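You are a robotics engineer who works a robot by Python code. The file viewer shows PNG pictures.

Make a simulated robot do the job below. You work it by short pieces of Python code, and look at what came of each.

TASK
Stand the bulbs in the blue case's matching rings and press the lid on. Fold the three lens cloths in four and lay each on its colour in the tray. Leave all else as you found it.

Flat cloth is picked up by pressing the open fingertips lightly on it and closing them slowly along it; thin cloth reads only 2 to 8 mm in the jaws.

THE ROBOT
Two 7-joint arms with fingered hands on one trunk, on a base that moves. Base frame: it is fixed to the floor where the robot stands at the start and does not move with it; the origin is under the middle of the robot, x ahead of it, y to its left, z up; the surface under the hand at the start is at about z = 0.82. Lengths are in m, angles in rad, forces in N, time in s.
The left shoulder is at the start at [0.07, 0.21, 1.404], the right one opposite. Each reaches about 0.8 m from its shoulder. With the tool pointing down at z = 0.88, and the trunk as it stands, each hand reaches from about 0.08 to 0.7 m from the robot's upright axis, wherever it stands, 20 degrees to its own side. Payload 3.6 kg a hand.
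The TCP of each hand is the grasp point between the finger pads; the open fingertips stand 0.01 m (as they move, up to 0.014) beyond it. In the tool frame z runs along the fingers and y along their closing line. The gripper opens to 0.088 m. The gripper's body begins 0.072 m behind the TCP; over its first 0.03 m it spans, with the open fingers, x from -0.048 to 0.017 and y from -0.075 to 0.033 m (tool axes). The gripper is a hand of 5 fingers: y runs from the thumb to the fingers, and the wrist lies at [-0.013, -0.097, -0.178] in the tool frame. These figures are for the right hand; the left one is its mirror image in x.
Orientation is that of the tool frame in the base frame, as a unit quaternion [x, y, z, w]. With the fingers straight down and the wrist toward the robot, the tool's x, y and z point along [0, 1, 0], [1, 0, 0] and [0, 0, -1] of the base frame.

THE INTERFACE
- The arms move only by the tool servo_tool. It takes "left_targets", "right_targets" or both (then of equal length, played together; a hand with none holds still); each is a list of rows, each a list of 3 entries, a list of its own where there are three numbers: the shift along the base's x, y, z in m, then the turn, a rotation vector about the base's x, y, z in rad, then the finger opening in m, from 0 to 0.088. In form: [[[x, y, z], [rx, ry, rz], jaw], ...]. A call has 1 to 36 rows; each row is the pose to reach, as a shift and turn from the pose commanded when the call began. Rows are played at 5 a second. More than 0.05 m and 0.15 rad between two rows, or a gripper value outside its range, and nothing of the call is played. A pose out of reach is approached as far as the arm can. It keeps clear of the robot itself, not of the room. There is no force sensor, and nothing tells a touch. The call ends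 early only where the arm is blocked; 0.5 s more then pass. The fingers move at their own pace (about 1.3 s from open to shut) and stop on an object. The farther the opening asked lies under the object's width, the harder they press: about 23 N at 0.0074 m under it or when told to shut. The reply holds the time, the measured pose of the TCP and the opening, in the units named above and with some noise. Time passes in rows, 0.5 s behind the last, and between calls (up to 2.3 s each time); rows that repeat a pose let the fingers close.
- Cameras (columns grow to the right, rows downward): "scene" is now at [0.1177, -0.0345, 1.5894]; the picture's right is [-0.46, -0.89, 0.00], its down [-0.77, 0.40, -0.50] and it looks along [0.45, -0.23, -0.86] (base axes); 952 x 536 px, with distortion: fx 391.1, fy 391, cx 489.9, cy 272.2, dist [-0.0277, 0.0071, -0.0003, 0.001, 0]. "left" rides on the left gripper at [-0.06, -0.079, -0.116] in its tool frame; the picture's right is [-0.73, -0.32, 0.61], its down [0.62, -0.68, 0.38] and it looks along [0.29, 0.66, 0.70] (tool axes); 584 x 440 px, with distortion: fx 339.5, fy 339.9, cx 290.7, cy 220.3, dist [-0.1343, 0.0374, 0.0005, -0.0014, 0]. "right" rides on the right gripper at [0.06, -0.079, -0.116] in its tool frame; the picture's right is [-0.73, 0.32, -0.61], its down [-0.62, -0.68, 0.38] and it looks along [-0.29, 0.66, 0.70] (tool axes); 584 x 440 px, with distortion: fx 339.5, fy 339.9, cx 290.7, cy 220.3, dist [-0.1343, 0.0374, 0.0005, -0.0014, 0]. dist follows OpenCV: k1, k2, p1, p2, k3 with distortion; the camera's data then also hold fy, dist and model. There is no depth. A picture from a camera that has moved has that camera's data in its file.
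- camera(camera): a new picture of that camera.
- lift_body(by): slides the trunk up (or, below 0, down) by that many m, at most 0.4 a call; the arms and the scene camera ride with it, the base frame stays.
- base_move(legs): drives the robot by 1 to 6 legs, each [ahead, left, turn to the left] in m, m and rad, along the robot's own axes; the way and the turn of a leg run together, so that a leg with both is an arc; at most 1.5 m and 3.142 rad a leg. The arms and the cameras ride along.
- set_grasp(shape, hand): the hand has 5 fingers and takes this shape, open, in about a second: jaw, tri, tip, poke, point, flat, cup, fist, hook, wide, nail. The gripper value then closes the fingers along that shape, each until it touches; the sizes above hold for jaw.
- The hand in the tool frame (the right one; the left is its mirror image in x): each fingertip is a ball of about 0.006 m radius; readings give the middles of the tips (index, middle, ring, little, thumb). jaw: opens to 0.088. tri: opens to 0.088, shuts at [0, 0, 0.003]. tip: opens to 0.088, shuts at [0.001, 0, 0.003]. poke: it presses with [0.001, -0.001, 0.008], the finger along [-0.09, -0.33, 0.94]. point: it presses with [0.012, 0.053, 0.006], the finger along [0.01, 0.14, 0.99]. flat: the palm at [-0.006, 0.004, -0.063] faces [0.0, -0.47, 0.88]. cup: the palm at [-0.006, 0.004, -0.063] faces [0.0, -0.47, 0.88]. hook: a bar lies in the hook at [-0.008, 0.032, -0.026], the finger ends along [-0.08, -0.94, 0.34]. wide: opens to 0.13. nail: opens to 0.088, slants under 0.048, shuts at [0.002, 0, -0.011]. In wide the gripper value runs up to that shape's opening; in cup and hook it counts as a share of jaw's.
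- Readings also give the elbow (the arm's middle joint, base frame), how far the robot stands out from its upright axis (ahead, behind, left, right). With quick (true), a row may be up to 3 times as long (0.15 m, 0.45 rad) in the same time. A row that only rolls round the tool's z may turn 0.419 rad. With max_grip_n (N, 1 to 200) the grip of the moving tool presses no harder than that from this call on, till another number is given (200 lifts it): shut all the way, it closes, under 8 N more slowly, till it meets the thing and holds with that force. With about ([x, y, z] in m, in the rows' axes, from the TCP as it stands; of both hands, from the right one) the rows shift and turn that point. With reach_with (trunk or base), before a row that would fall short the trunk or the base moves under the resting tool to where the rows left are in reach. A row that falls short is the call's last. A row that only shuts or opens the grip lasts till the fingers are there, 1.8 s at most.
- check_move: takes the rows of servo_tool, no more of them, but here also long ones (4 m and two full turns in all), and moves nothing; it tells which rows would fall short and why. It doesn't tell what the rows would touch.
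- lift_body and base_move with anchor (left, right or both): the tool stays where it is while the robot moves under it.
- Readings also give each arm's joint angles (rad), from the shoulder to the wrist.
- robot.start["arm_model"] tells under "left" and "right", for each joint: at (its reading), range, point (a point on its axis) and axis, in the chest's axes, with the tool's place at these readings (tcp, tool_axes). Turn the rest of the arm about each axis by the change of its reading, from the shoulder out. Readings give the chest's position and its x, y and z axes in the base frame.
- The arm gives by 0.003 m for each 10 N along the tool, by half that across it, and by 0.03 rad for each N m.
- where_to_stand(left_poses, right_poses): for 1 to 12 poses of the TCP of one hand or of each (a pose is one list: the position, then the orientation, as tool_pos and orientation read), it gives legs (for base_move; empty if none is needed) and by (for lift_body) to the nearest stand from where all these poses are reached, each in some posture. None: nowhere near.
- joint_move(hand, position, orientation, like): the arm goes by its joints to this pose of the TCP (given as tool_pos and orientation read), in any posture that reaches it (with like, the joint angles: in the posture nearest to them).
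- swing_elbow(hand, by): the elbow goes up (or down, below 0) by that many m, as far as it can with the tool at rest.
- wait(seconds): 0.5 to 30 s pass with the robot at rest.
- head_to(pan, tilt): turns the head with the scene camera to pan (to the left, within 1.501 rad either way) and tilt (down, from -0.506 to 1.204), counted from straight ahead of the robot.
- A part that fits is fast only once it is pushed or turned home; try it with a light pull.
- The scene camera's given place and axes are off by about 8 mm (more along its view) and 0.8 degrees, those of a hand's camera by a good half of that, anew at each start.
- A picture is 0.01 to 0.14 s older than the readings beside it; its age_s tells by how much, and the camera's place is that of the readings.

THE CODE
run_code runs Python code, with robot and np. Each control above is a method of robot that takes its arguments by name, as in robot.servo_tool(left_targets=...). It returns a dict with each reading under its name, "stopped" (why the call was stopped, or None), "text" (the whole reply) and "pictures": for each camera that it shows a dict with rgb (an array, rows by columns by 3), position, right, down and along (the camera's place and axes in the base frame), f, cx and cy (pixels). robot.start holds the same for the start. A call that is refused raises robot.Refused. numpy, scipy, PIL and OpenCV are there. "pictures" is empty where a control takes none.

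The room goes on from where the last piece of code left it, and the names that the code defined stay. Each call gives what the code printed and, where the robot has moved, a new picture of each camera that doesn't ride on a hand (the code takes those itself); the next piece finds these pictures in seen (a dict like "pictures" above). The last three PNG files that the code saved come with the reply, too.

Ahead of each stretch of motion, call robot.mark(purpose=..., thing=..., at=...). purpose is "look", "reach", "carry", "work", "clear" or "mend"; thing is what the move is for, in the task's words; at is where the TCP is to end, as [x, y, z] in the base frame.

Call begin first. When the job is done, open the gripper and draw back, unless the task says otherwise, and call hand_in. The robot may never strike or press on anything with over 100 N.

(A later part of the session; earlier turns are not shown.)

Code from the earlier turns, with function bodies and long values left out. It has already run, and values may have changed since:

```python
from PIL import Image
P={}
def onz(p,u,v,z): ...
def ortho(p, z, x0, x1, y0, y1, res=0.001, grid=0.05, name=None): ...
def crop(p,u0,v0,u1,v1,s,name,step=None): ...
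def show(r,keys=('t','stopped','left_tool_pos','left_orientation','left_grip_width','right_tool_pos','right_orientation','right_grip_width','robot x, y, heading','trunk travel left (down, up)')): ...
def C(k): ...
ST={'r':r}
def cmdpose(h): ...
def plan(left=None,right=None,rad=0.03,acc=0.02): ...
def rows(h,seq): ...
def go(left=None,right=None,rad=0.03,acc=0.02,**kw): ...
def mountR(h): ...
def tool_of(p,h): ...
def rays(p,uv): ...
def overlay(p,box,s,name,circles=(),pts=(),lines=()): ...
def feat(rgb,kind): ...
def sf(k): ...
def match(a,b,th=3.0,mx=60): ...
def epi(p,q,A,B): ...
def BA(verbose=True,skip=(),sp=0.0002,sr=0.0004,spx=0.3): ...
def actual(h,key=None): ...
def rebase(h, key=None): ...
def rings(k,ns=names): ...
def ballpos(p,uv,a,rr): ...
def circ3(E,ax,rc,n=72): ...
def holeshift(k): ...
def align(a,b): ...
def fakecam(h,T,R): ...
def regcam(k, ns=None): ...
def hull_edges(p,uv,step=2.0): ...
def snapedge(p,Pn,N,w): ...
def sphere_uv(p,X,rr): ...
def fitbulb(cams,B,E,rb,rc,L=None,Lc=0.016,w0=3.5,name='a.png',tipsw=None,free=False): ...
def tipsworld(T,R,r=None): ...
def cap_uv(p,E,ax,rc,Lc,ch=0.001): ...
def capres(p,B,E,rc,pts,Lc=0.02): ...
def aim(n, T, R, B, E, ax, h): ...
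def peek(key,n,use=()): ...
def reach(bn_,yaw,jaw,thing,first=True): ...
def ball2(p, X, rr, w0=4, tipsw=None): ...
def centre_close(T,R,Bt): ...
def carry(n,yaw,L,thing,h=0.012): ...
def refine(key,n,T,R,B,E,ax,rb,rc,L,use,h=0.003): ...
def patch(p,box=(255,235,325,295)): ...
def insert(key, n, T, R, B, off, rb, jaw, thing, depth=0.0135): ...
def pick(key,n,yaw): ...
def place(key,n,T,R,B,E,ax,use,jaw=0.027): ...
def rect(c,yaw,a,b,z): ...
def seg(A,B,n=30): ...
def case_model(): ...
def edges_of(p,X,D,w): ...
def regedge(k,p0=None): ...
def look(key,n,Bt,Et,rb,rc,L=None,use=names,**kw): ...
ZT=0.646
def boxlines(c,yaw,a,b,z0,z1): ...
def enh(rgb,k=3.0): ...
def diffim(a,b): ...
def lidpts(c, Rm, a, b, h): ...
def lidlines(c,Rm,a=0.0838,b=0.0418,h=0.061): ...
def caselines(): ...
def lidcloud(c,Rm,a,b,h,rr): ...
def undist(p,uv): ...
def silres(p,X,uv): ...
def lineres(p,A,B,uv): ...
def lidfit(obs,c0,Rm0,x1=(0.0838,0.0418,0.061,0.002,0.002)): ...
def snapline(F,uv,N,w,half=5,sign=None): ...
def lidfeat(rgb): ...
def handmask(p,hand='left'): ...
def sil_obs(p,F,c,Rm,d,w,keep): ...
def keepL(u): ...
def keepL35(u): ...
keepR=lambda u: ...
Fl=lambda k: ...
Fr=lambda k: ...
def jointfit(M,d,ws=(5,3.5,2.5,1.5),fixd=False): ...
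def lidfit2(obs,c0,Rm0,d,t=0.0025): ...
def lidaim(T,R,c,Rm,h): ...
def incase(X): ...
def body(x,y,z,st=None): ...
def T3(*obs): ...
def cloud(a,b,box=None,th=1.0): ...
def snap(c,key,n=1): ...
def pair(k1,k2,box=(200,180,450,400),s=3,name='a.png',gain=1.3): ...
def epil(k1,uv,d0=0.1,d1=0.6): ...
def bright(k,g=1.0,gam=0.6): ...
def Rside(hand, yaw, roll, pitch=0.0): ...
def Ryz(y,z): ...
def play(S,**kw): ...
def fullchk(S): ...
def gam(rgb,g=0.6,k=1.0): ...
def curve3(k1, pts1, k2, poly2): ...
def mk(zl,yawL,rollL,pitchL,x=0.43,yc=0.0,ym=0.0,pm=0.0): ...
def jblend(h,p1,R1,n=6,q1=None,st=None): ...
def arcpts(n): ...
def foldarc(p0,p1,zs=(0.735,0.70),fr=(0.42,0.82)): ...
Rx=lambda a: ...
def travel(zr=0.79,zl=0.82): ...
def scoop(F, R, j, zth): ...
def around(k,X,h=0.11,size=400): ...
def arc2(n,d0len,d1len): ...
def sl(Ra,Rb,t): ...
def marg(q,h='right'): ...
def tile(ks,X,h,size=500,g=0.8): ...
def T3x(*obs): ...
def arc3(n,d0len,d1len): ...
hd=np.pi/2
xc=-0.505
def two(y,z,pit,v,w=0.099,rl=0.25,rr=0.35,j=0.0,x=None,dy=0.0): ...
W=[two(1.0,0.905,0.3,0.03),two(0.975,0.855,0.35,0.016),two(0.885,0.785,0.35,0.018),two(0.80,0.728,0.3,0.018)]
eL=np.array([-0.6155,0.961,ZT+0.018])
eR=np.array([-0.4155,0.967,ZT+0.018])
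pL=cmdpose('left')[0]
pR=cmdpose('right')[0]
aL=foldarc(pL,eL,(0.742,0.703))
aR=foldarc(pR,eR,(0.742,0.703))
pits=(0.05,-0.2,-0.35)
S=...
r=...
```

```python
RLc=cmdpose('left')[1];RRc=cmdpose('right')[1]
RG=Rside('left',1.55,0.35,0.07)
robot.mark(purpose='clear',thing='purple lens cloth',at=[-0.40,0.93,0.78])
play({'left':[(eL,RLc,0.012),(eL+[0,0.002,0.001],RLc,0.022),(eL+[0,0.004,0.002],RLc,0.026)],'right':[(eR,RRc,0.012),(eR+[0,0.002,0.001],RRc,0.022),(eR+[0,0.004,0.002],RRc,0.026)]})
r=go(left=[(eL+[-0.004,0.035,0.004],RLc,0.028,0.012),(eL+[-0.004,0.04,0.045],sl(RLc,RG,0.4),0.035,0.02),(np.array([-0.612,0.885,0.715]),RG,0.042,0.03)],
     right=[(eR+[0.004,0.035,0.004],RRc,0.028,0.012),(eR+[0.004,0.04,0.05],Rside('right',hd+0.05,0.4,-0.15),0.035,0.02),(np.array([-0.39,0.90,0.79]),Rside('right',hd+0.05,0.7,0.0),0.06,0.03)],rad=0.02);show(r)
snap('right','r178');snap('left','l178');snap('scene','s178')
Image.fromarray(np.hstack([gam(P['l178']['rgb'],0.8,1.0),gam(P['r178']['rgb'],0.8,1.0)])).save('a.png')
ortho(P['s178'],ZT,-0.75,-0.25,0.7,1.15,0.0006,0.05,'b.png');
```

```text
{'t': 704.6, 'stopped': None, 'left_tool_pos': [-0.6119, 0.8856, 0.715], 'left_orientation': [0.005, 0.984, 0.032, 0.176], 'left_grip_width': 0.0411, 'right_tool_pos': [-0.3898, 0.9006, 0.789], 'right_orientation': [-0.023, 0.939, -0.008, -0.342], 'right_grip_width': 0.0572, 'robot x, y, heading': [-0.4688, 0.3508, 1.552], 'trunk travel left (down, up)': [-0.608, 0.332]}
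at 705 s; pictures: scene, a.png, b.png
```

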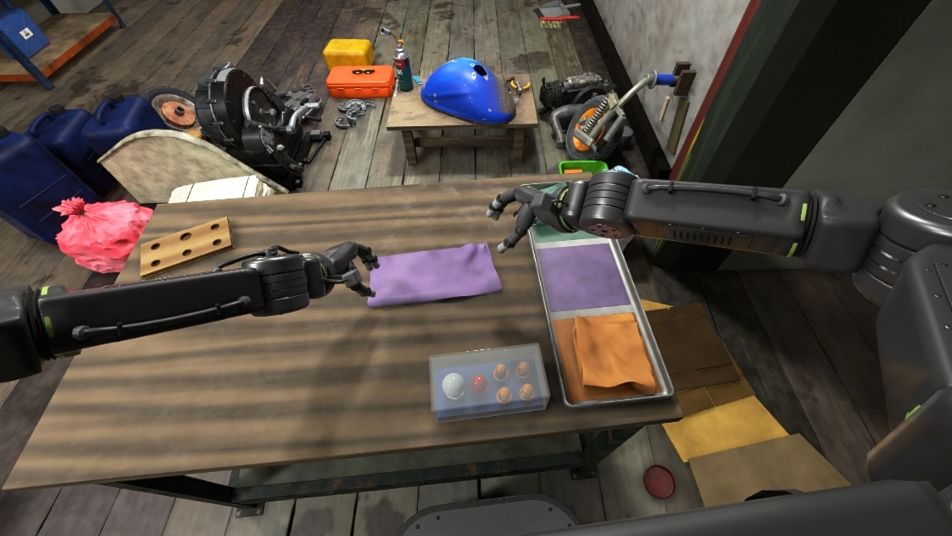

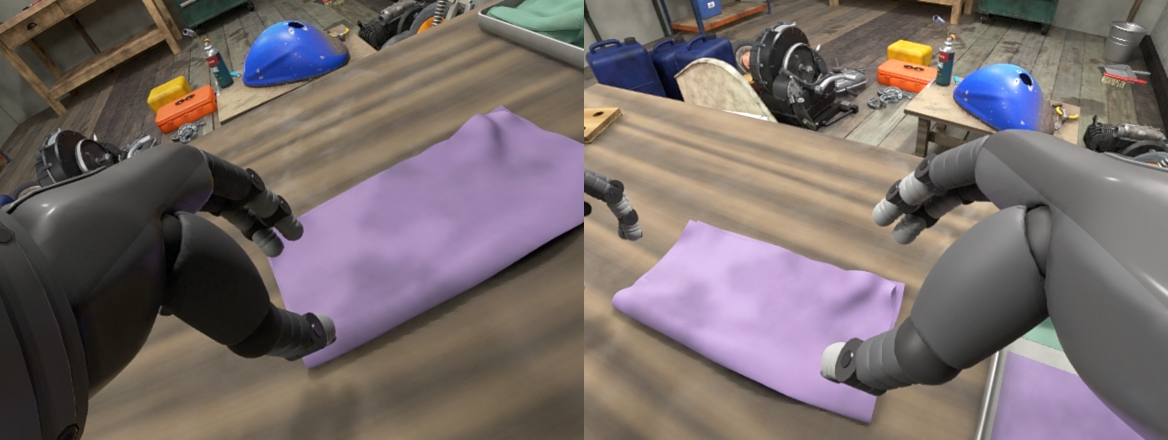

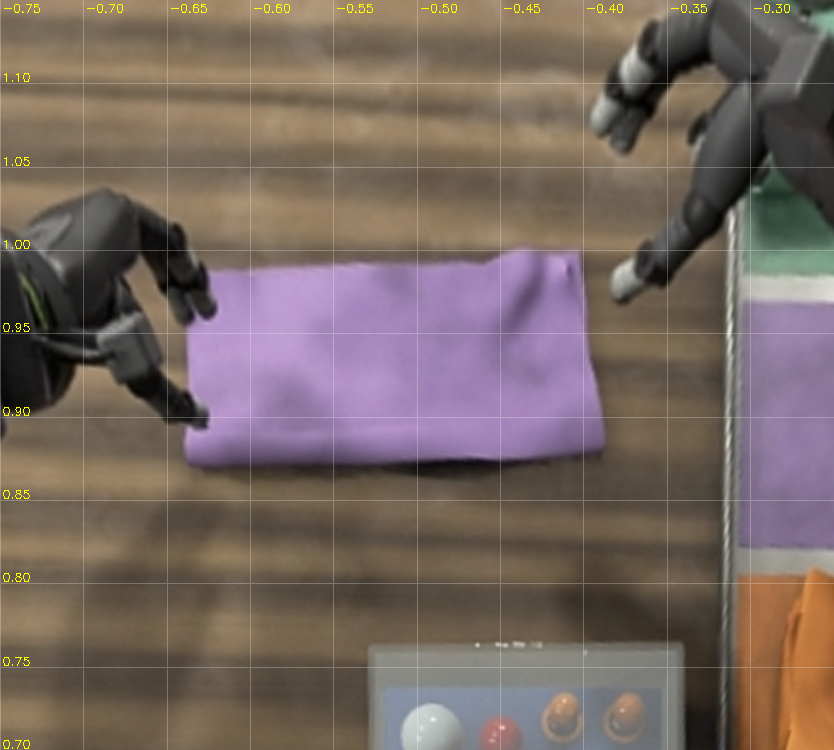

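```python
crop(gam(P['r178']['rgb'],0.8,1.0),130,240,340,440,5,'a.png')
crop(gam(P['l178']['rgb'],0.8,1.0),400,80,584,320,5,'b.png')
crop(gam(P['s178']['rgb'],0.8,1.0),420,230,520,320,10,'c.png')
print('pillar',onz(C('s178'),660,265,0),onz(C('s178'),735,270,0))
```

```text
pillar [0.3465 1.3173 0.    ] [0.6384 1.2524 0.    ]
at 705 s; pictures: a.png, b.png, c.png
```

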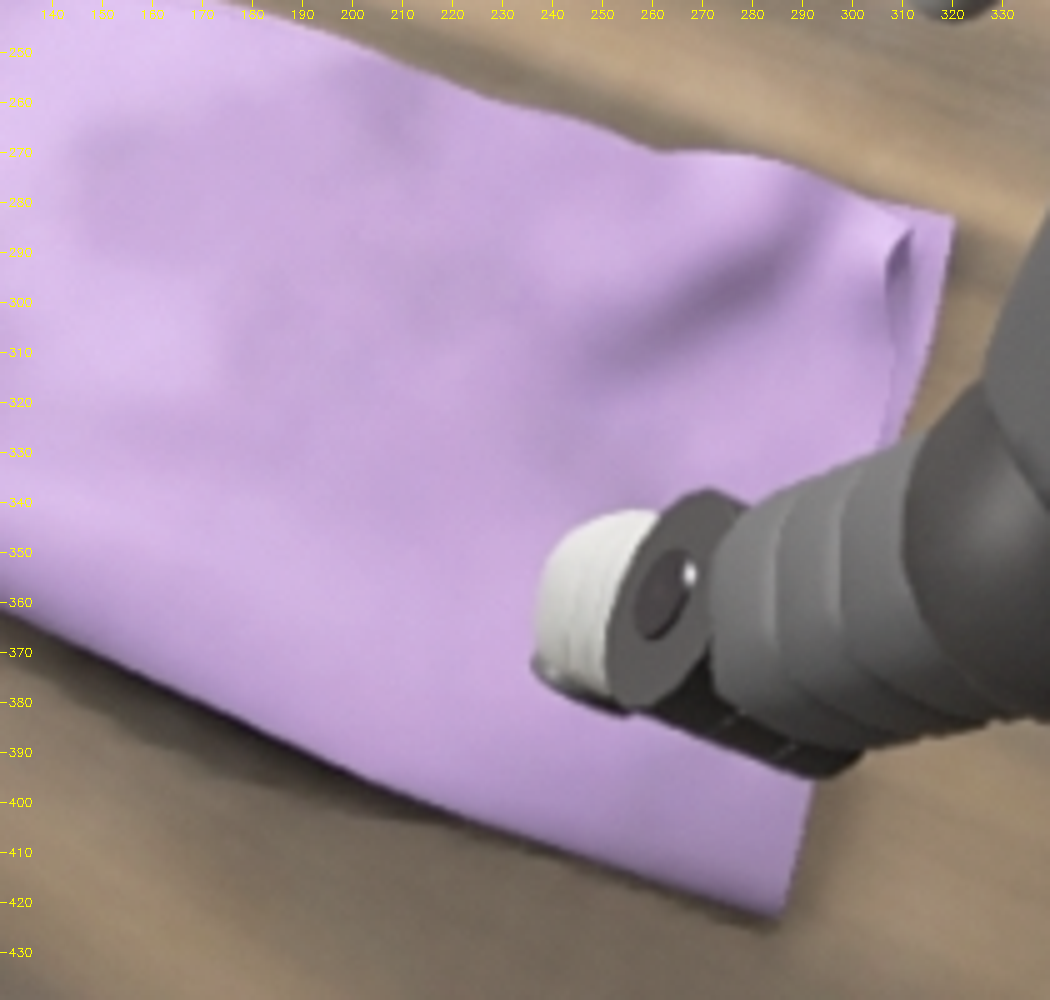

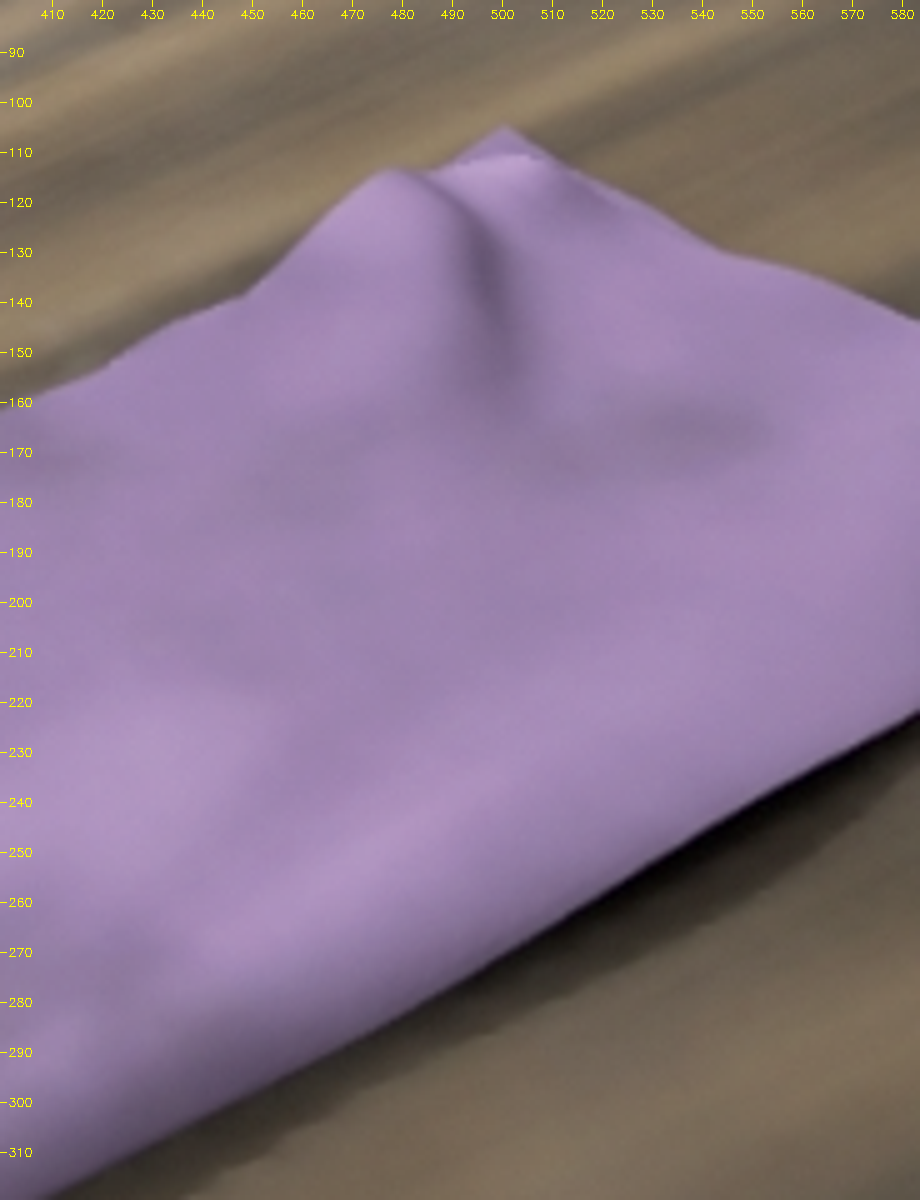

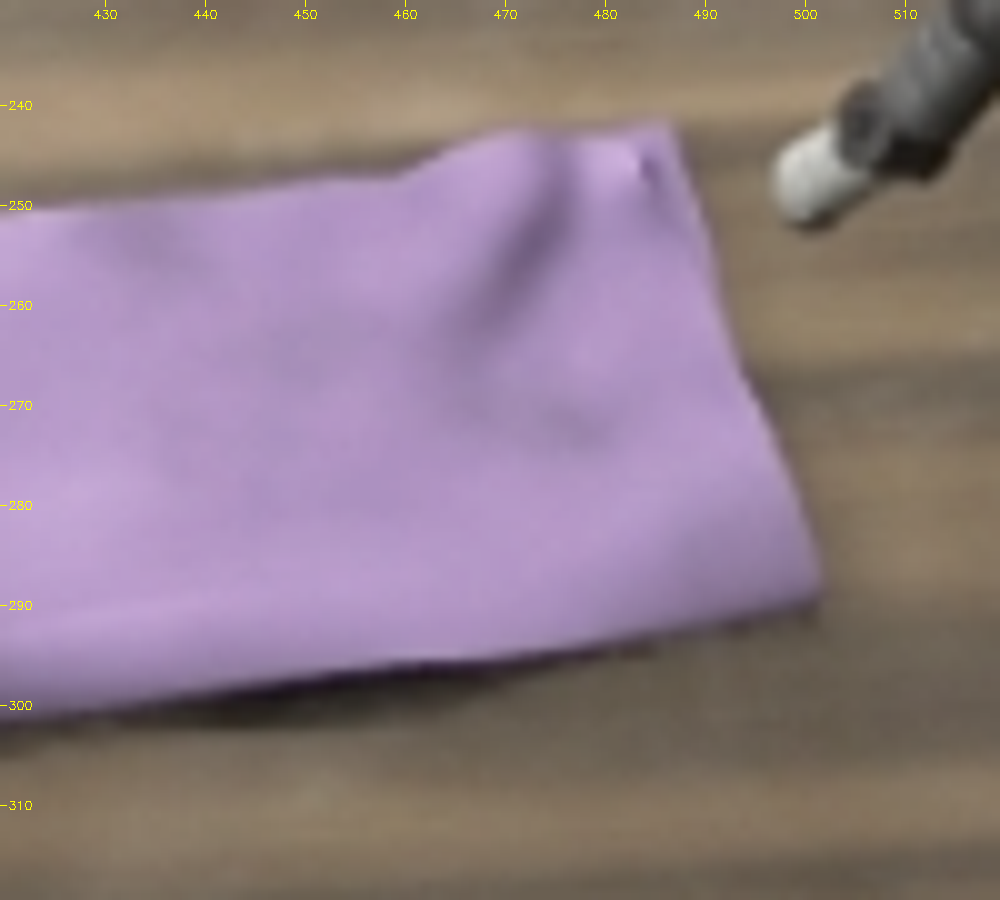

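```python
print('crease end',T3(('r178',286,422),('s178',501.5,289)))
print('far corner',T3(('r178',320,283),('l178',500,105),('s178',486.5,241.5)))
sil=[(400,303.5),(420,301.5),(440,298),(460,295.5),(480,293.5),(501.5,289.5)]
curve3('r178',[(150,371),(200,395),(240,408),(270,418)],'s178',sil)
curve3('l178',[(440,302),(500,270),(550,240),(580,224)],'s178',sil)
for z in (0.648,0.655,0.662): print(z,onz(C('r178'),240,408,z),onz(C('r178'),200,395,z),onz(C('s178'),480,293.5,z))
for k in ('s144','s145','s146','s147','s148','l144','l145','l146','l147','l143'):
    if k in P: print(k,P[k]['r']['left_tool_pos'],P[k]['r']['left_grip_width'])
```

```text
crease end (array([-0.384 ,  0.8738,  0.6516]), np.float64(0.2))
far corner (array([-0.398 ,  0.992 ,  0.6512]), np.float64(0.8))
(150, 371) [-0.4895  0.8656  0.6579] [445. 297.] 0.0
(200, 395) [-0.4461  0.8658  0.6581] [469. 295.] 0.1
(240, 408) [-0.4176  0.8702  0.6512] [484. 293.] 0.0
(270, 418) [-0.3952  0.8721  0.6511] [496. 291.] 0.1
(440, 302) [-0.5449  0.8694  0.6476] [416. 302.] 0.0
(500, 270) [-0.5082  0.8651  0.6577] [435. 299.] 0.1
(550, 240) [-0.4726  0.8658  0.6581] [455. 296.] 0.0
(580, 224) [-0.4533  0.8642  0.6606] [465. 295.] 0.0
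0.648 [-0.4182  0.8708  0.648 ] [-0.4495  0.8674  0.648 ] [-0.4252  0.8717  0.648 ]
0.655 [-0.4168  0.8695  0.655 ] [-0.4472  0.8663  0.655 ] [-0.4255  0.8672  0.655 ]
0.662 [-0.4153  0.8682  0.662 ] [-0.4449  0.8651  0.662 ] [-0.4259  0.8628  0.662 ]
s144 [-0.5432, 0.9298, 0.7461] 0.0326
s145 [-0.3754, 1.0347, 0.7247] 0.043
s148 [-0.4691, 0.9391, 1.2321] 0.0023
l144 [-0.5432, 0.9298, 0.7461] 0.0326
l145 [-0.3754, 1.0347, 0.7247] 0.043
l146 [-0.4819, 1.0484, 0.6571] 0.0417
l147 [-0.4839, 1.0388, 0.7055] 0.0045
l143 [-0.5429, 0.9297, 0.7465] 0.0326
at 705 s; pictures: none, as the robot has not moved
```

```python
RG=Rside('left',hd+0.05,0.4,0.2)
tG=np.array([-0.428,0.877,0.6595])
for j in (0.032,0.0):
    print(j,[np.round(tG+RG@np.array(v),4) for v in ([-0.005,j/2+0.006,0.003],[0.009,j/2+0.006,0.003],[0,-(j/2+0.0065),0.0025])])
RE=Rside('right',hd+0.1,0.85,0.45)
wR=np.array([-0.325,0.915,0.745])
print('wrist',wR+RE@np.array([-0.013,-0.097,-0.178]),'cam',wR+RE@np.array([0.06,-0.079,-0.116]))
S=plan(left=[(np.array([-0.46,0.878,0.705]),RG,0.032,0.035),(tG+[0,0,0.022],RG,0.032,0.02)],right=[(wR+[-0.005,0,0.004],RE,0.055,0.035),(wR,RE,0.055,0.02)])
r=robot.check_move(left_targets=rows('left',S['left'][:36]),right_targets=rows('right',S['right'][:36]));print(r['text'][:600])
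if r['text'].startswith('every row'):
    robot.mark(purpose='reach',thing='purple lens cloth',at=tG.tolist())
    r=play(S);show(r)
    snap('right','r179');snap('left','l179');snap('scene','s179')
    Image.fromarray(np.hstack([gam(P['l179']['rgb'],0.8,1.0),gam(P['r179']['rgb'],0.8,1.0)])).save('a.png')
```

```text
0.032 [array([-0.4251,  0.8993,  0.6628]), array([-0.4379,  0.8987,  0.6573]), array([-0.4242,  0.8556,  0.6531])]
0.0 [array([-0.423 ,  0.8837,  0.6598]), array([-0.4359,  0.8831,  0.6544]), array([-0.4263,  0.8712,  0.6561])]
wrist [-0.2117  0.7608  0.8132] cam [-0.2999  0.7953  0.8363]
every row is in reach
left fingertips at the last pose, as now bent (base frame): [[-0.422, 0.905, 0.686], [-0.436, 0.905, 0.68], [-0.463, 0.861, 0.713], [-0.474, 0.859, 0.715], [-0.423, 0.852, 0.674]]
right fingertips at the last pose, as now bent (base frame): [[-0.323, 0.948, 0.758], [-0.314, 0.949, 0.746], [-0.278, 0.894, 0.754], [-0.268, 0.891, 0.749], [-0.334, 0.881, 0.731]]
{'t': 707.4, 'stopped': None, 'left_tool_pos': [-0.428, 0.878, 0.6824], 'left_orientation': [-0.043, 0.974, 0.103, 0.196], 'left_grip_width': 0.0302, 'right_tool_pos': [-0.3241, 0.9157, 0.7439], 'right_orientation': [0.046, 0.893, 0.182, -0.409], 'right_grip_width': 0.054, 'robot x, y, heading': [-0.4688, 0.3508, 1.552], 'trunk travel left (down, up)': [-0.608, 0.332]}
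at 707 s; pictures: scene, a.png
```

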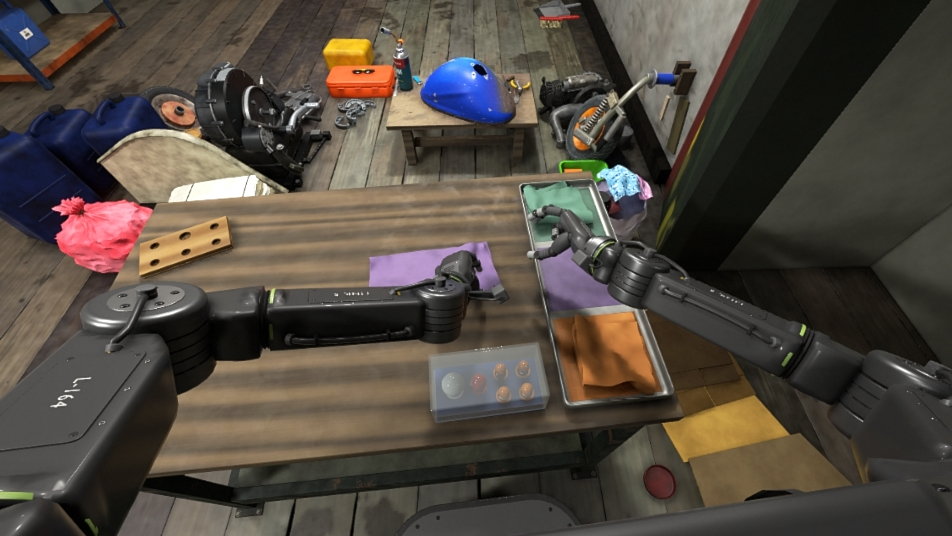

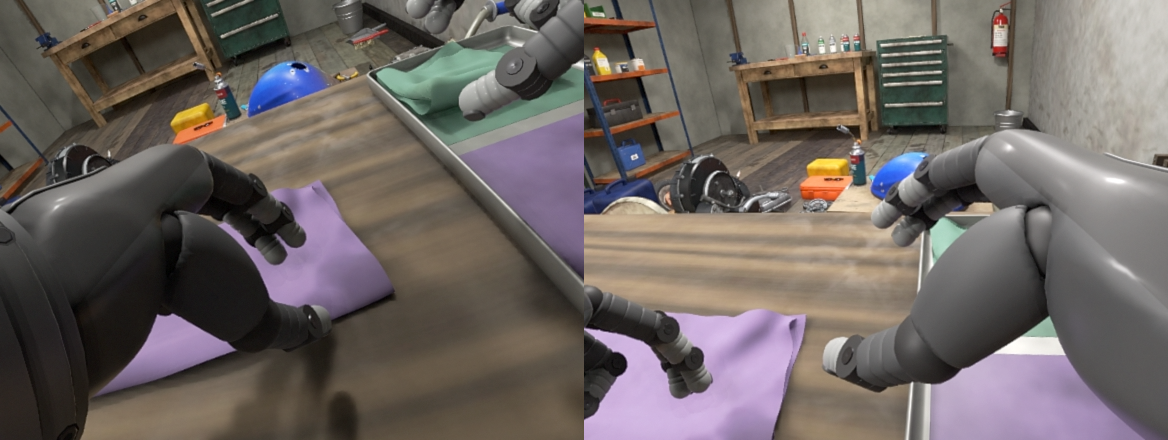

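```python
tG=np.array([-0.428,0.876,0.659])
go(left=[(tG,RG,0.032,0.01)])
snap('left','l180')
r=play({'left':[(tG+[0,0,-0.0003*i],RG,j) for i,j in enumerate((0.026,0.019,0.012,0.005,0.0))]+[(tG+[0,0,-0.0012],RG,0.0)]},max_grip_n=14);show(r)
snap('right','r181');snap('left','l181');snap('scene','s181')
Image.fromarray(np.hstack([gam(P['l180']['rgb'],0.8,1.0),gam(P['l181']['rgb'],0.8,1.0)])).save('a.png')
crop(gam(P['l181']['rgb'],0.7,1.0),220,180,440,380,5,'b.png')
```

```text
{'t': 711.5, 'stopped': None, 'left_tool_pos': [-0.4266, 0.8759, 0.6572], 'left_orientation': [-0.043, 0.974, 0.103, 0.196], 'left_grip_width': 0.0, 'right_tool_pos': [-0.3241, 0.9156, 0.7439], 'right_orientation': [0.046, 0.893, 0.182, -0.409], 'right_grip_width': 0.054, 'robot x, y, heading': [-0.4688, 0.3508, 1.552], 'trunk travel left (down, up)': [-0.608, 0.332]}
at 712 s; pictures: scene, a.png, b.png
```

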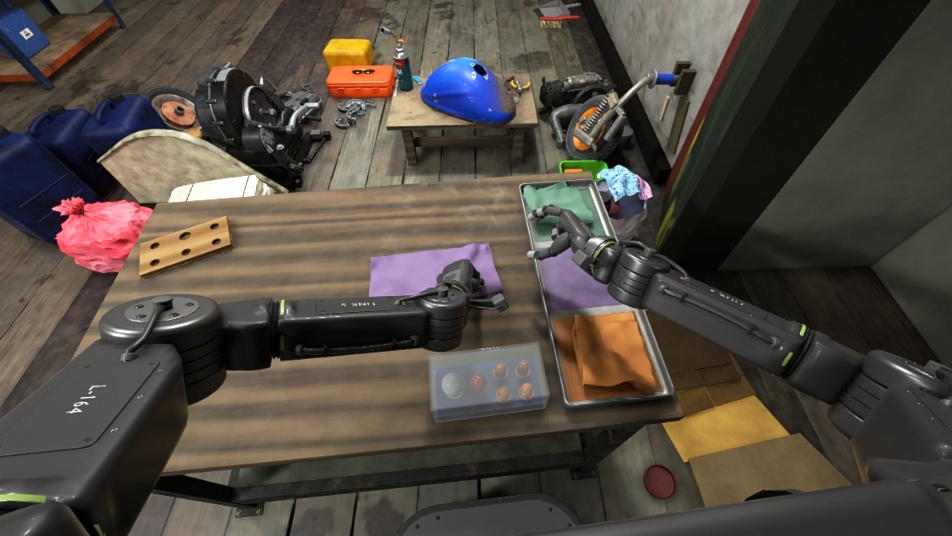

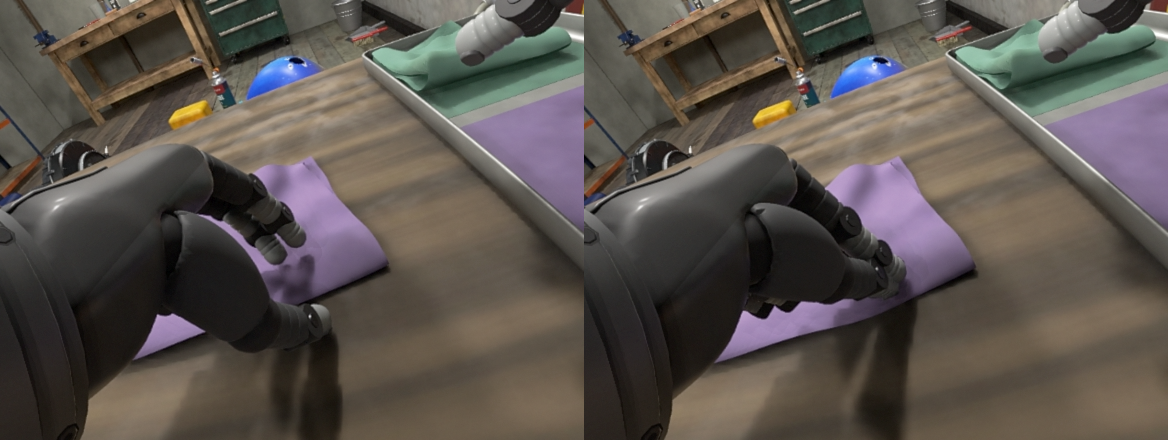

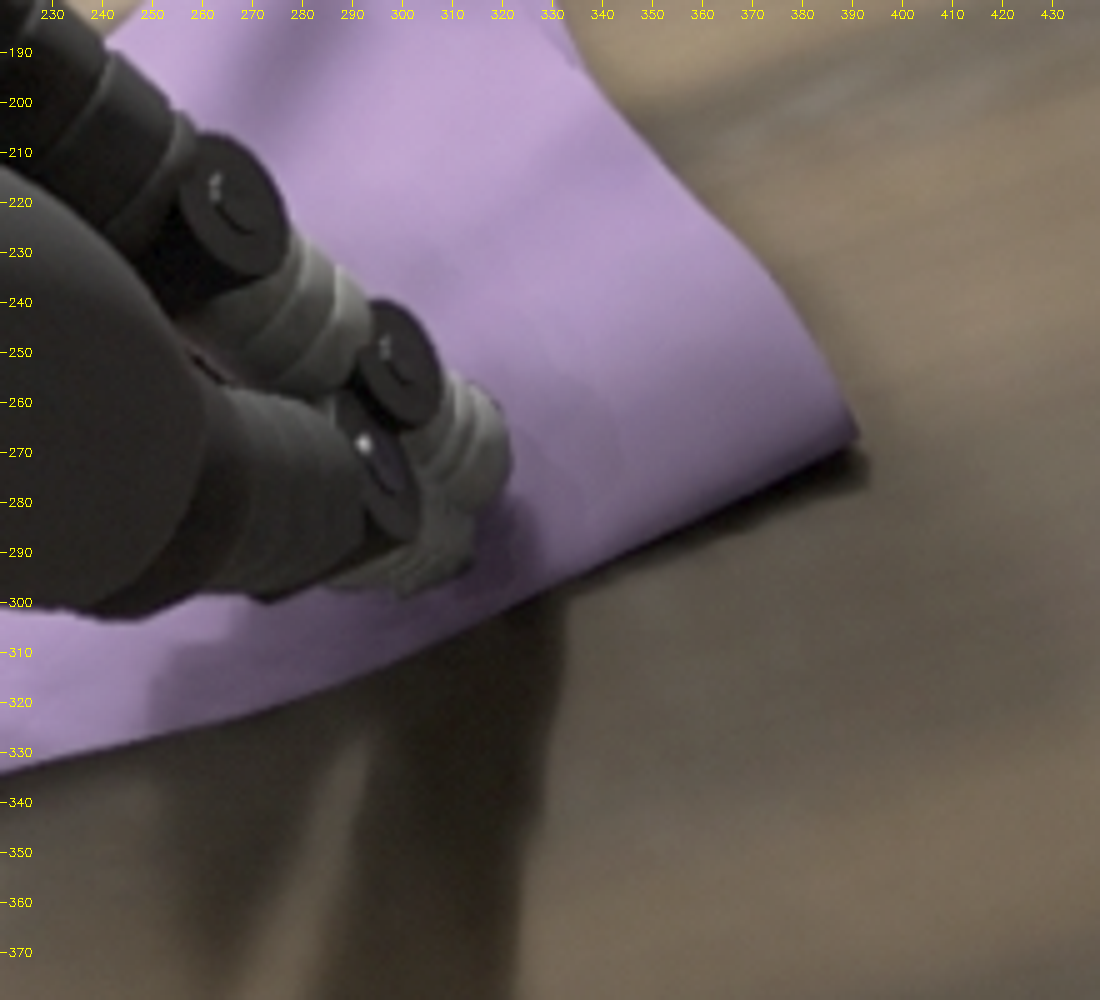

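```python
print(P['l180']['r']['left_fingertips'],P['l180']['r']['left_tool_pos'],actual('left'))
print(ST['r']['left_fingertips'])
print(P['l146']['r']['left_fingertips'],P['l146']['r']['left_tool_pos'])
print(T3(('l181',391.5,267),('l179',395,294)),T3(('l180',388.5,264),('l179',395,294),('r178',286,422)))
crop(gam(P['l180']['rgb'],0.7,1.0),220,200,420,400,5,'a.png')
crop(gam(P['l146']['rgb'],0.7,1.0),220,200,420,400,5,'b.png')
crop(gam(P['r181']['rgb'],0.7,1.0),0,280,260,440,4,'c.png')
```

```text
[[-0.0066, 0.0223, 0.0036], [0.0067, 0.0216, 0.0042], [0.0211, -0.0055, -0.0463], [0.0316, -0.0065, -0.0517], [0.0004, -0.0231, 0.0031]] [-0.4276, 0.8772, 0.6588] (array([-0.4268,  0.8768,  0.6594]), array([[-0.9203, -0.1231,  0.3713],
       [-0.0431,  0.9753,  0.2165],
       [-0.3888,  0.1833, -0.9029]]))
[[-0.0063, 0.0009, 0.0031], [0.0071, 0.0011, 0.0034], [0.02, -0.0062, -0.0489], [0.0305, -0.0067, -0.0537], [0.0011, -0.0041, 0.0026]]
[[-0.007, 0.0262, 0.0034], [0.0069, 0.0264, 0.004], [0.0207, -0.0064, -0.0464], [0.0299, -0.0057, -0.0524], [0.0, -0.0268, 0.0034]] [-0.4819, 1.0484, 0.6571]
(array([-0.3811,  0.8822,  0.6345]), np.float64(1.2)) (array([-0.384 ,  0.8747,  0.6461]), np.float64(1.1))
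at 714 s; pictures: a.png, b.png, c.png
```

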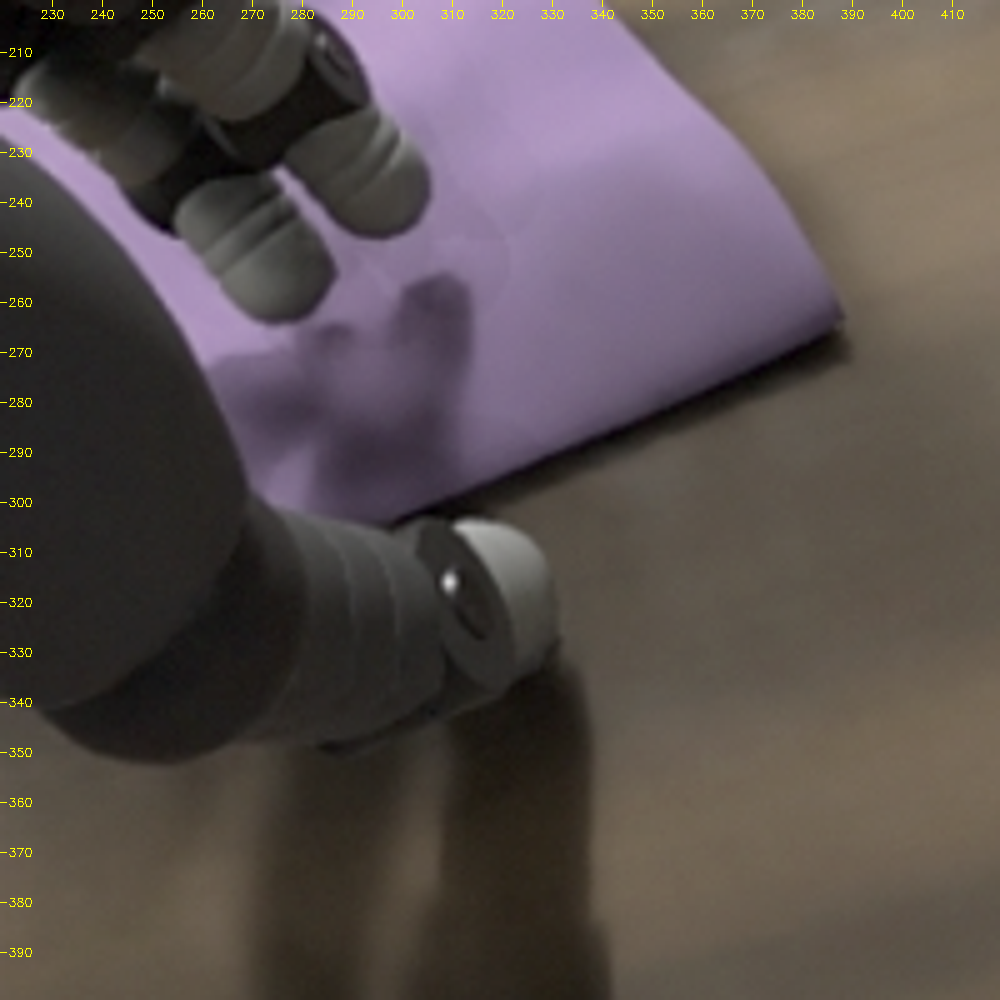

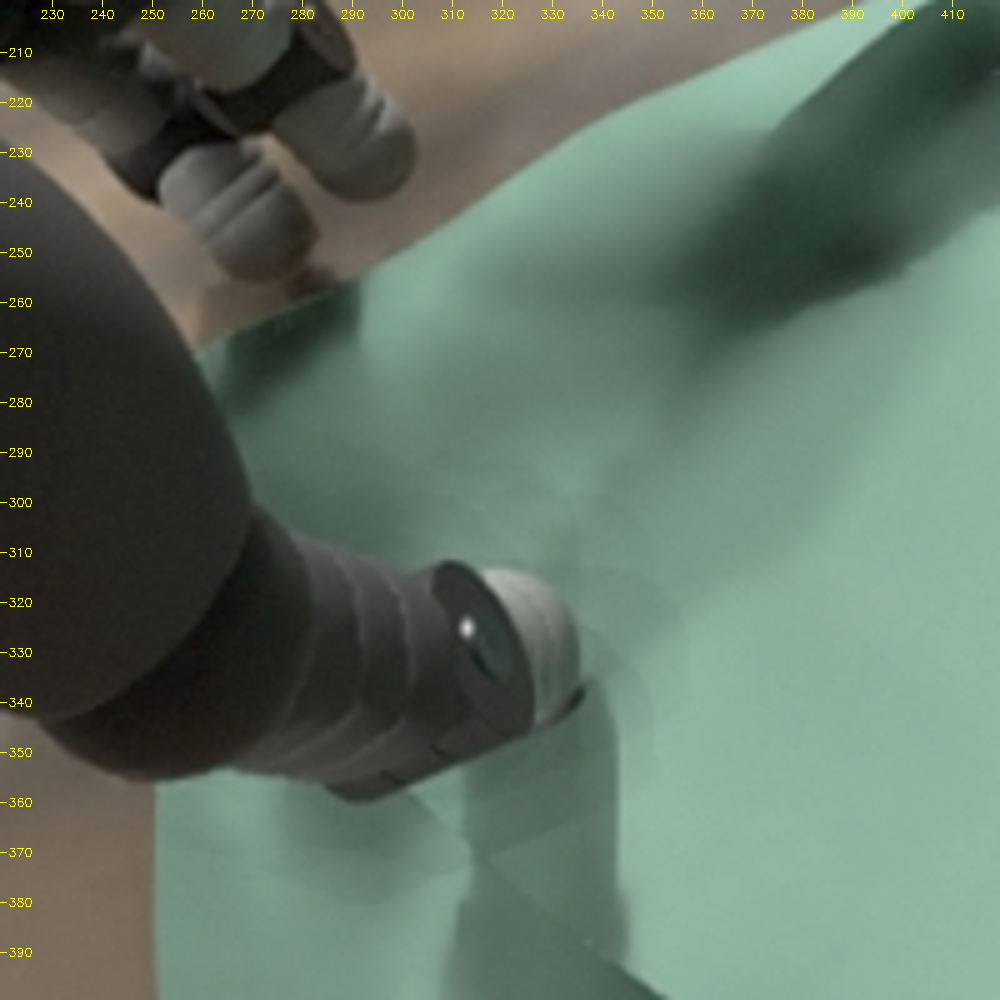

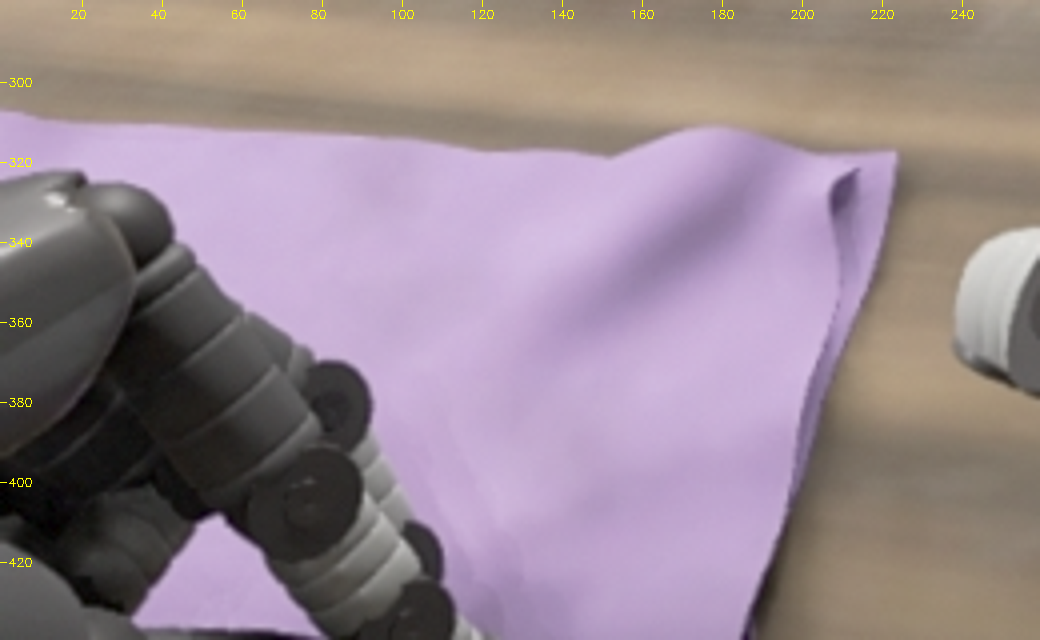

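```python
RG=Rside('left',hd+0.05,0.25,0.03)
tG=np.array([-0.428,0.8755,0.653])
robot.mark(purpose='mend',thing='purple lens cloth',at=tG.tolist())
r=go(left=[(tG+[0,0,0.016],sl(cmdpose('left')[1],RG,0.5),0.012,0.008),(tG+[0,0,0.014],RG,0.036,0.004),(tG,RG,0.036,0.005)],rad=0.004);show(r);print(r['left_fingertips'])
snap('left','l182');print(actual('left')[0])
crop(gam(P['l182']['rgb'],0.7,1.0),220,200,420,400,5,'a.png')
```

```text
{'t': 718.6, 'stopped': None, 'left_tool_pos': [-0.4273, 0.8759, 0.6545], 'left_orientation': [-0.025, 0.991, 0.023, 0.127], 'left_grip_width': 0.0352, 'right_tool_pos': [-0.3241, 0.9153, 0.744], 'right_orientation': [0.046, 0.893, 0.182, -0.409], 'right_grip_width': 0.054, 'robot x, y, heading': [-0.4688, 0.3508, 1.552], 'trunk travel left (down, up)': [-0.608, 0.332]}
[[-0.007, 0.0235, 0.0036], [0.0071, 0.0232, 0.0037], [0.0219, -0.0056, -0.0455], [0.0309, -0.0073, -0.0521], [0.0005, -0.0235, 0.002]]
[-0.4261  0.8778  0.6563]
at 719 s; pictures: scene, a.png
```

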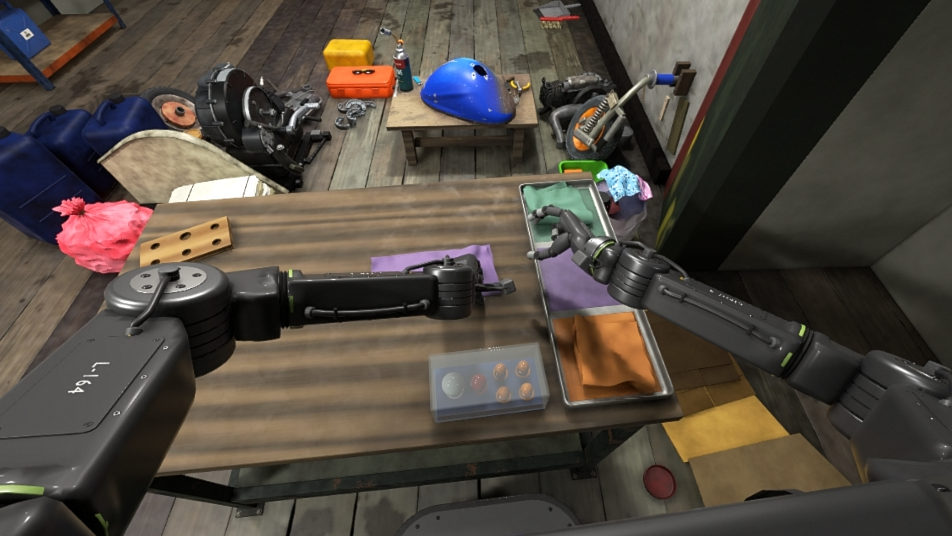

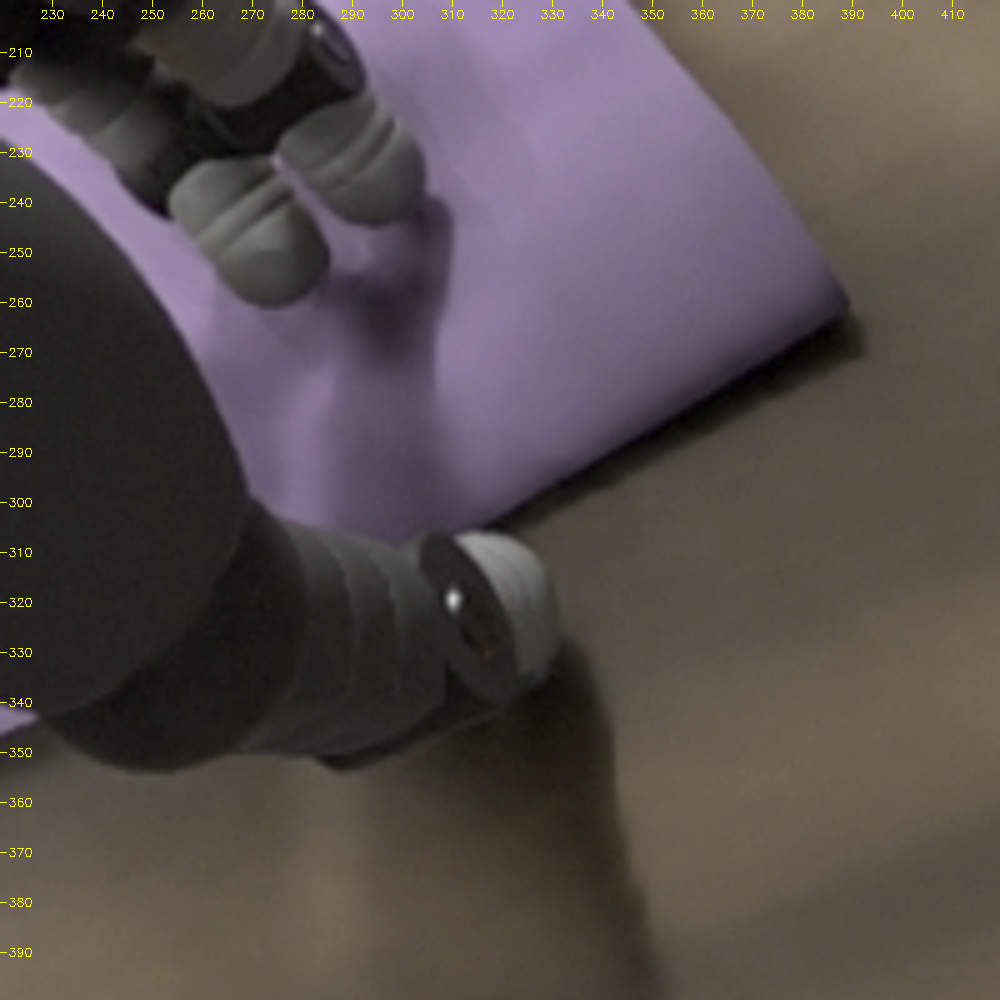

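```python
r=play({'left':[(tG+[0,0,0.0002*i],RG,j) for i,j in enumerate((0.030,0.023,0.016,0.009,0.003,0.0))]+[(tG+[0,0,0.001],RG,0.0)]},max_grip_n=14);show(r);print(r['left_fingertips'])
snap('right','r183');snap('left','l183');snap('scene','s183')
Image.fromarray(np.hstack([gam(P['l183']['rgb'],0.8,1.0),gam(P['r183']['rgb'],0.8,1.0)])).save('a.png')
crop(gam(P['l183']['rgb'],0.7,1.0),220,180,440,380,5,'b.png')
```

```text
{'t': 721.3, 'stopped': None, 'left_tool_pos': [-0.4274, 0.8758, 0.6549], 'left_orientation': [-0.025, 0.991, 0.023, 0.126], 'left_grip_width': 0.0, 'right_tool_pos': [-0.3241, 0.9154, 0.744], 'right_orientation': [0.046, 0.893, 0.182, -0.409], 'right_grip_width': 0.054, 'robot x, y, heading': [-0.4688, 0.3508, 1.552], 'trunk travel left (down, up)': [-0.608, 0.332]}
[[-0.0083, 0.0048, 0.004], [0.0071, 0.0025, 0.0034], [0.0214, -0.0054, -0.0471], [0.0298, -0.007, -0.0515], [-0.0004, -0.0039, 0.0026]]
at 721 s; pictures: scene, a.png, b.png
```

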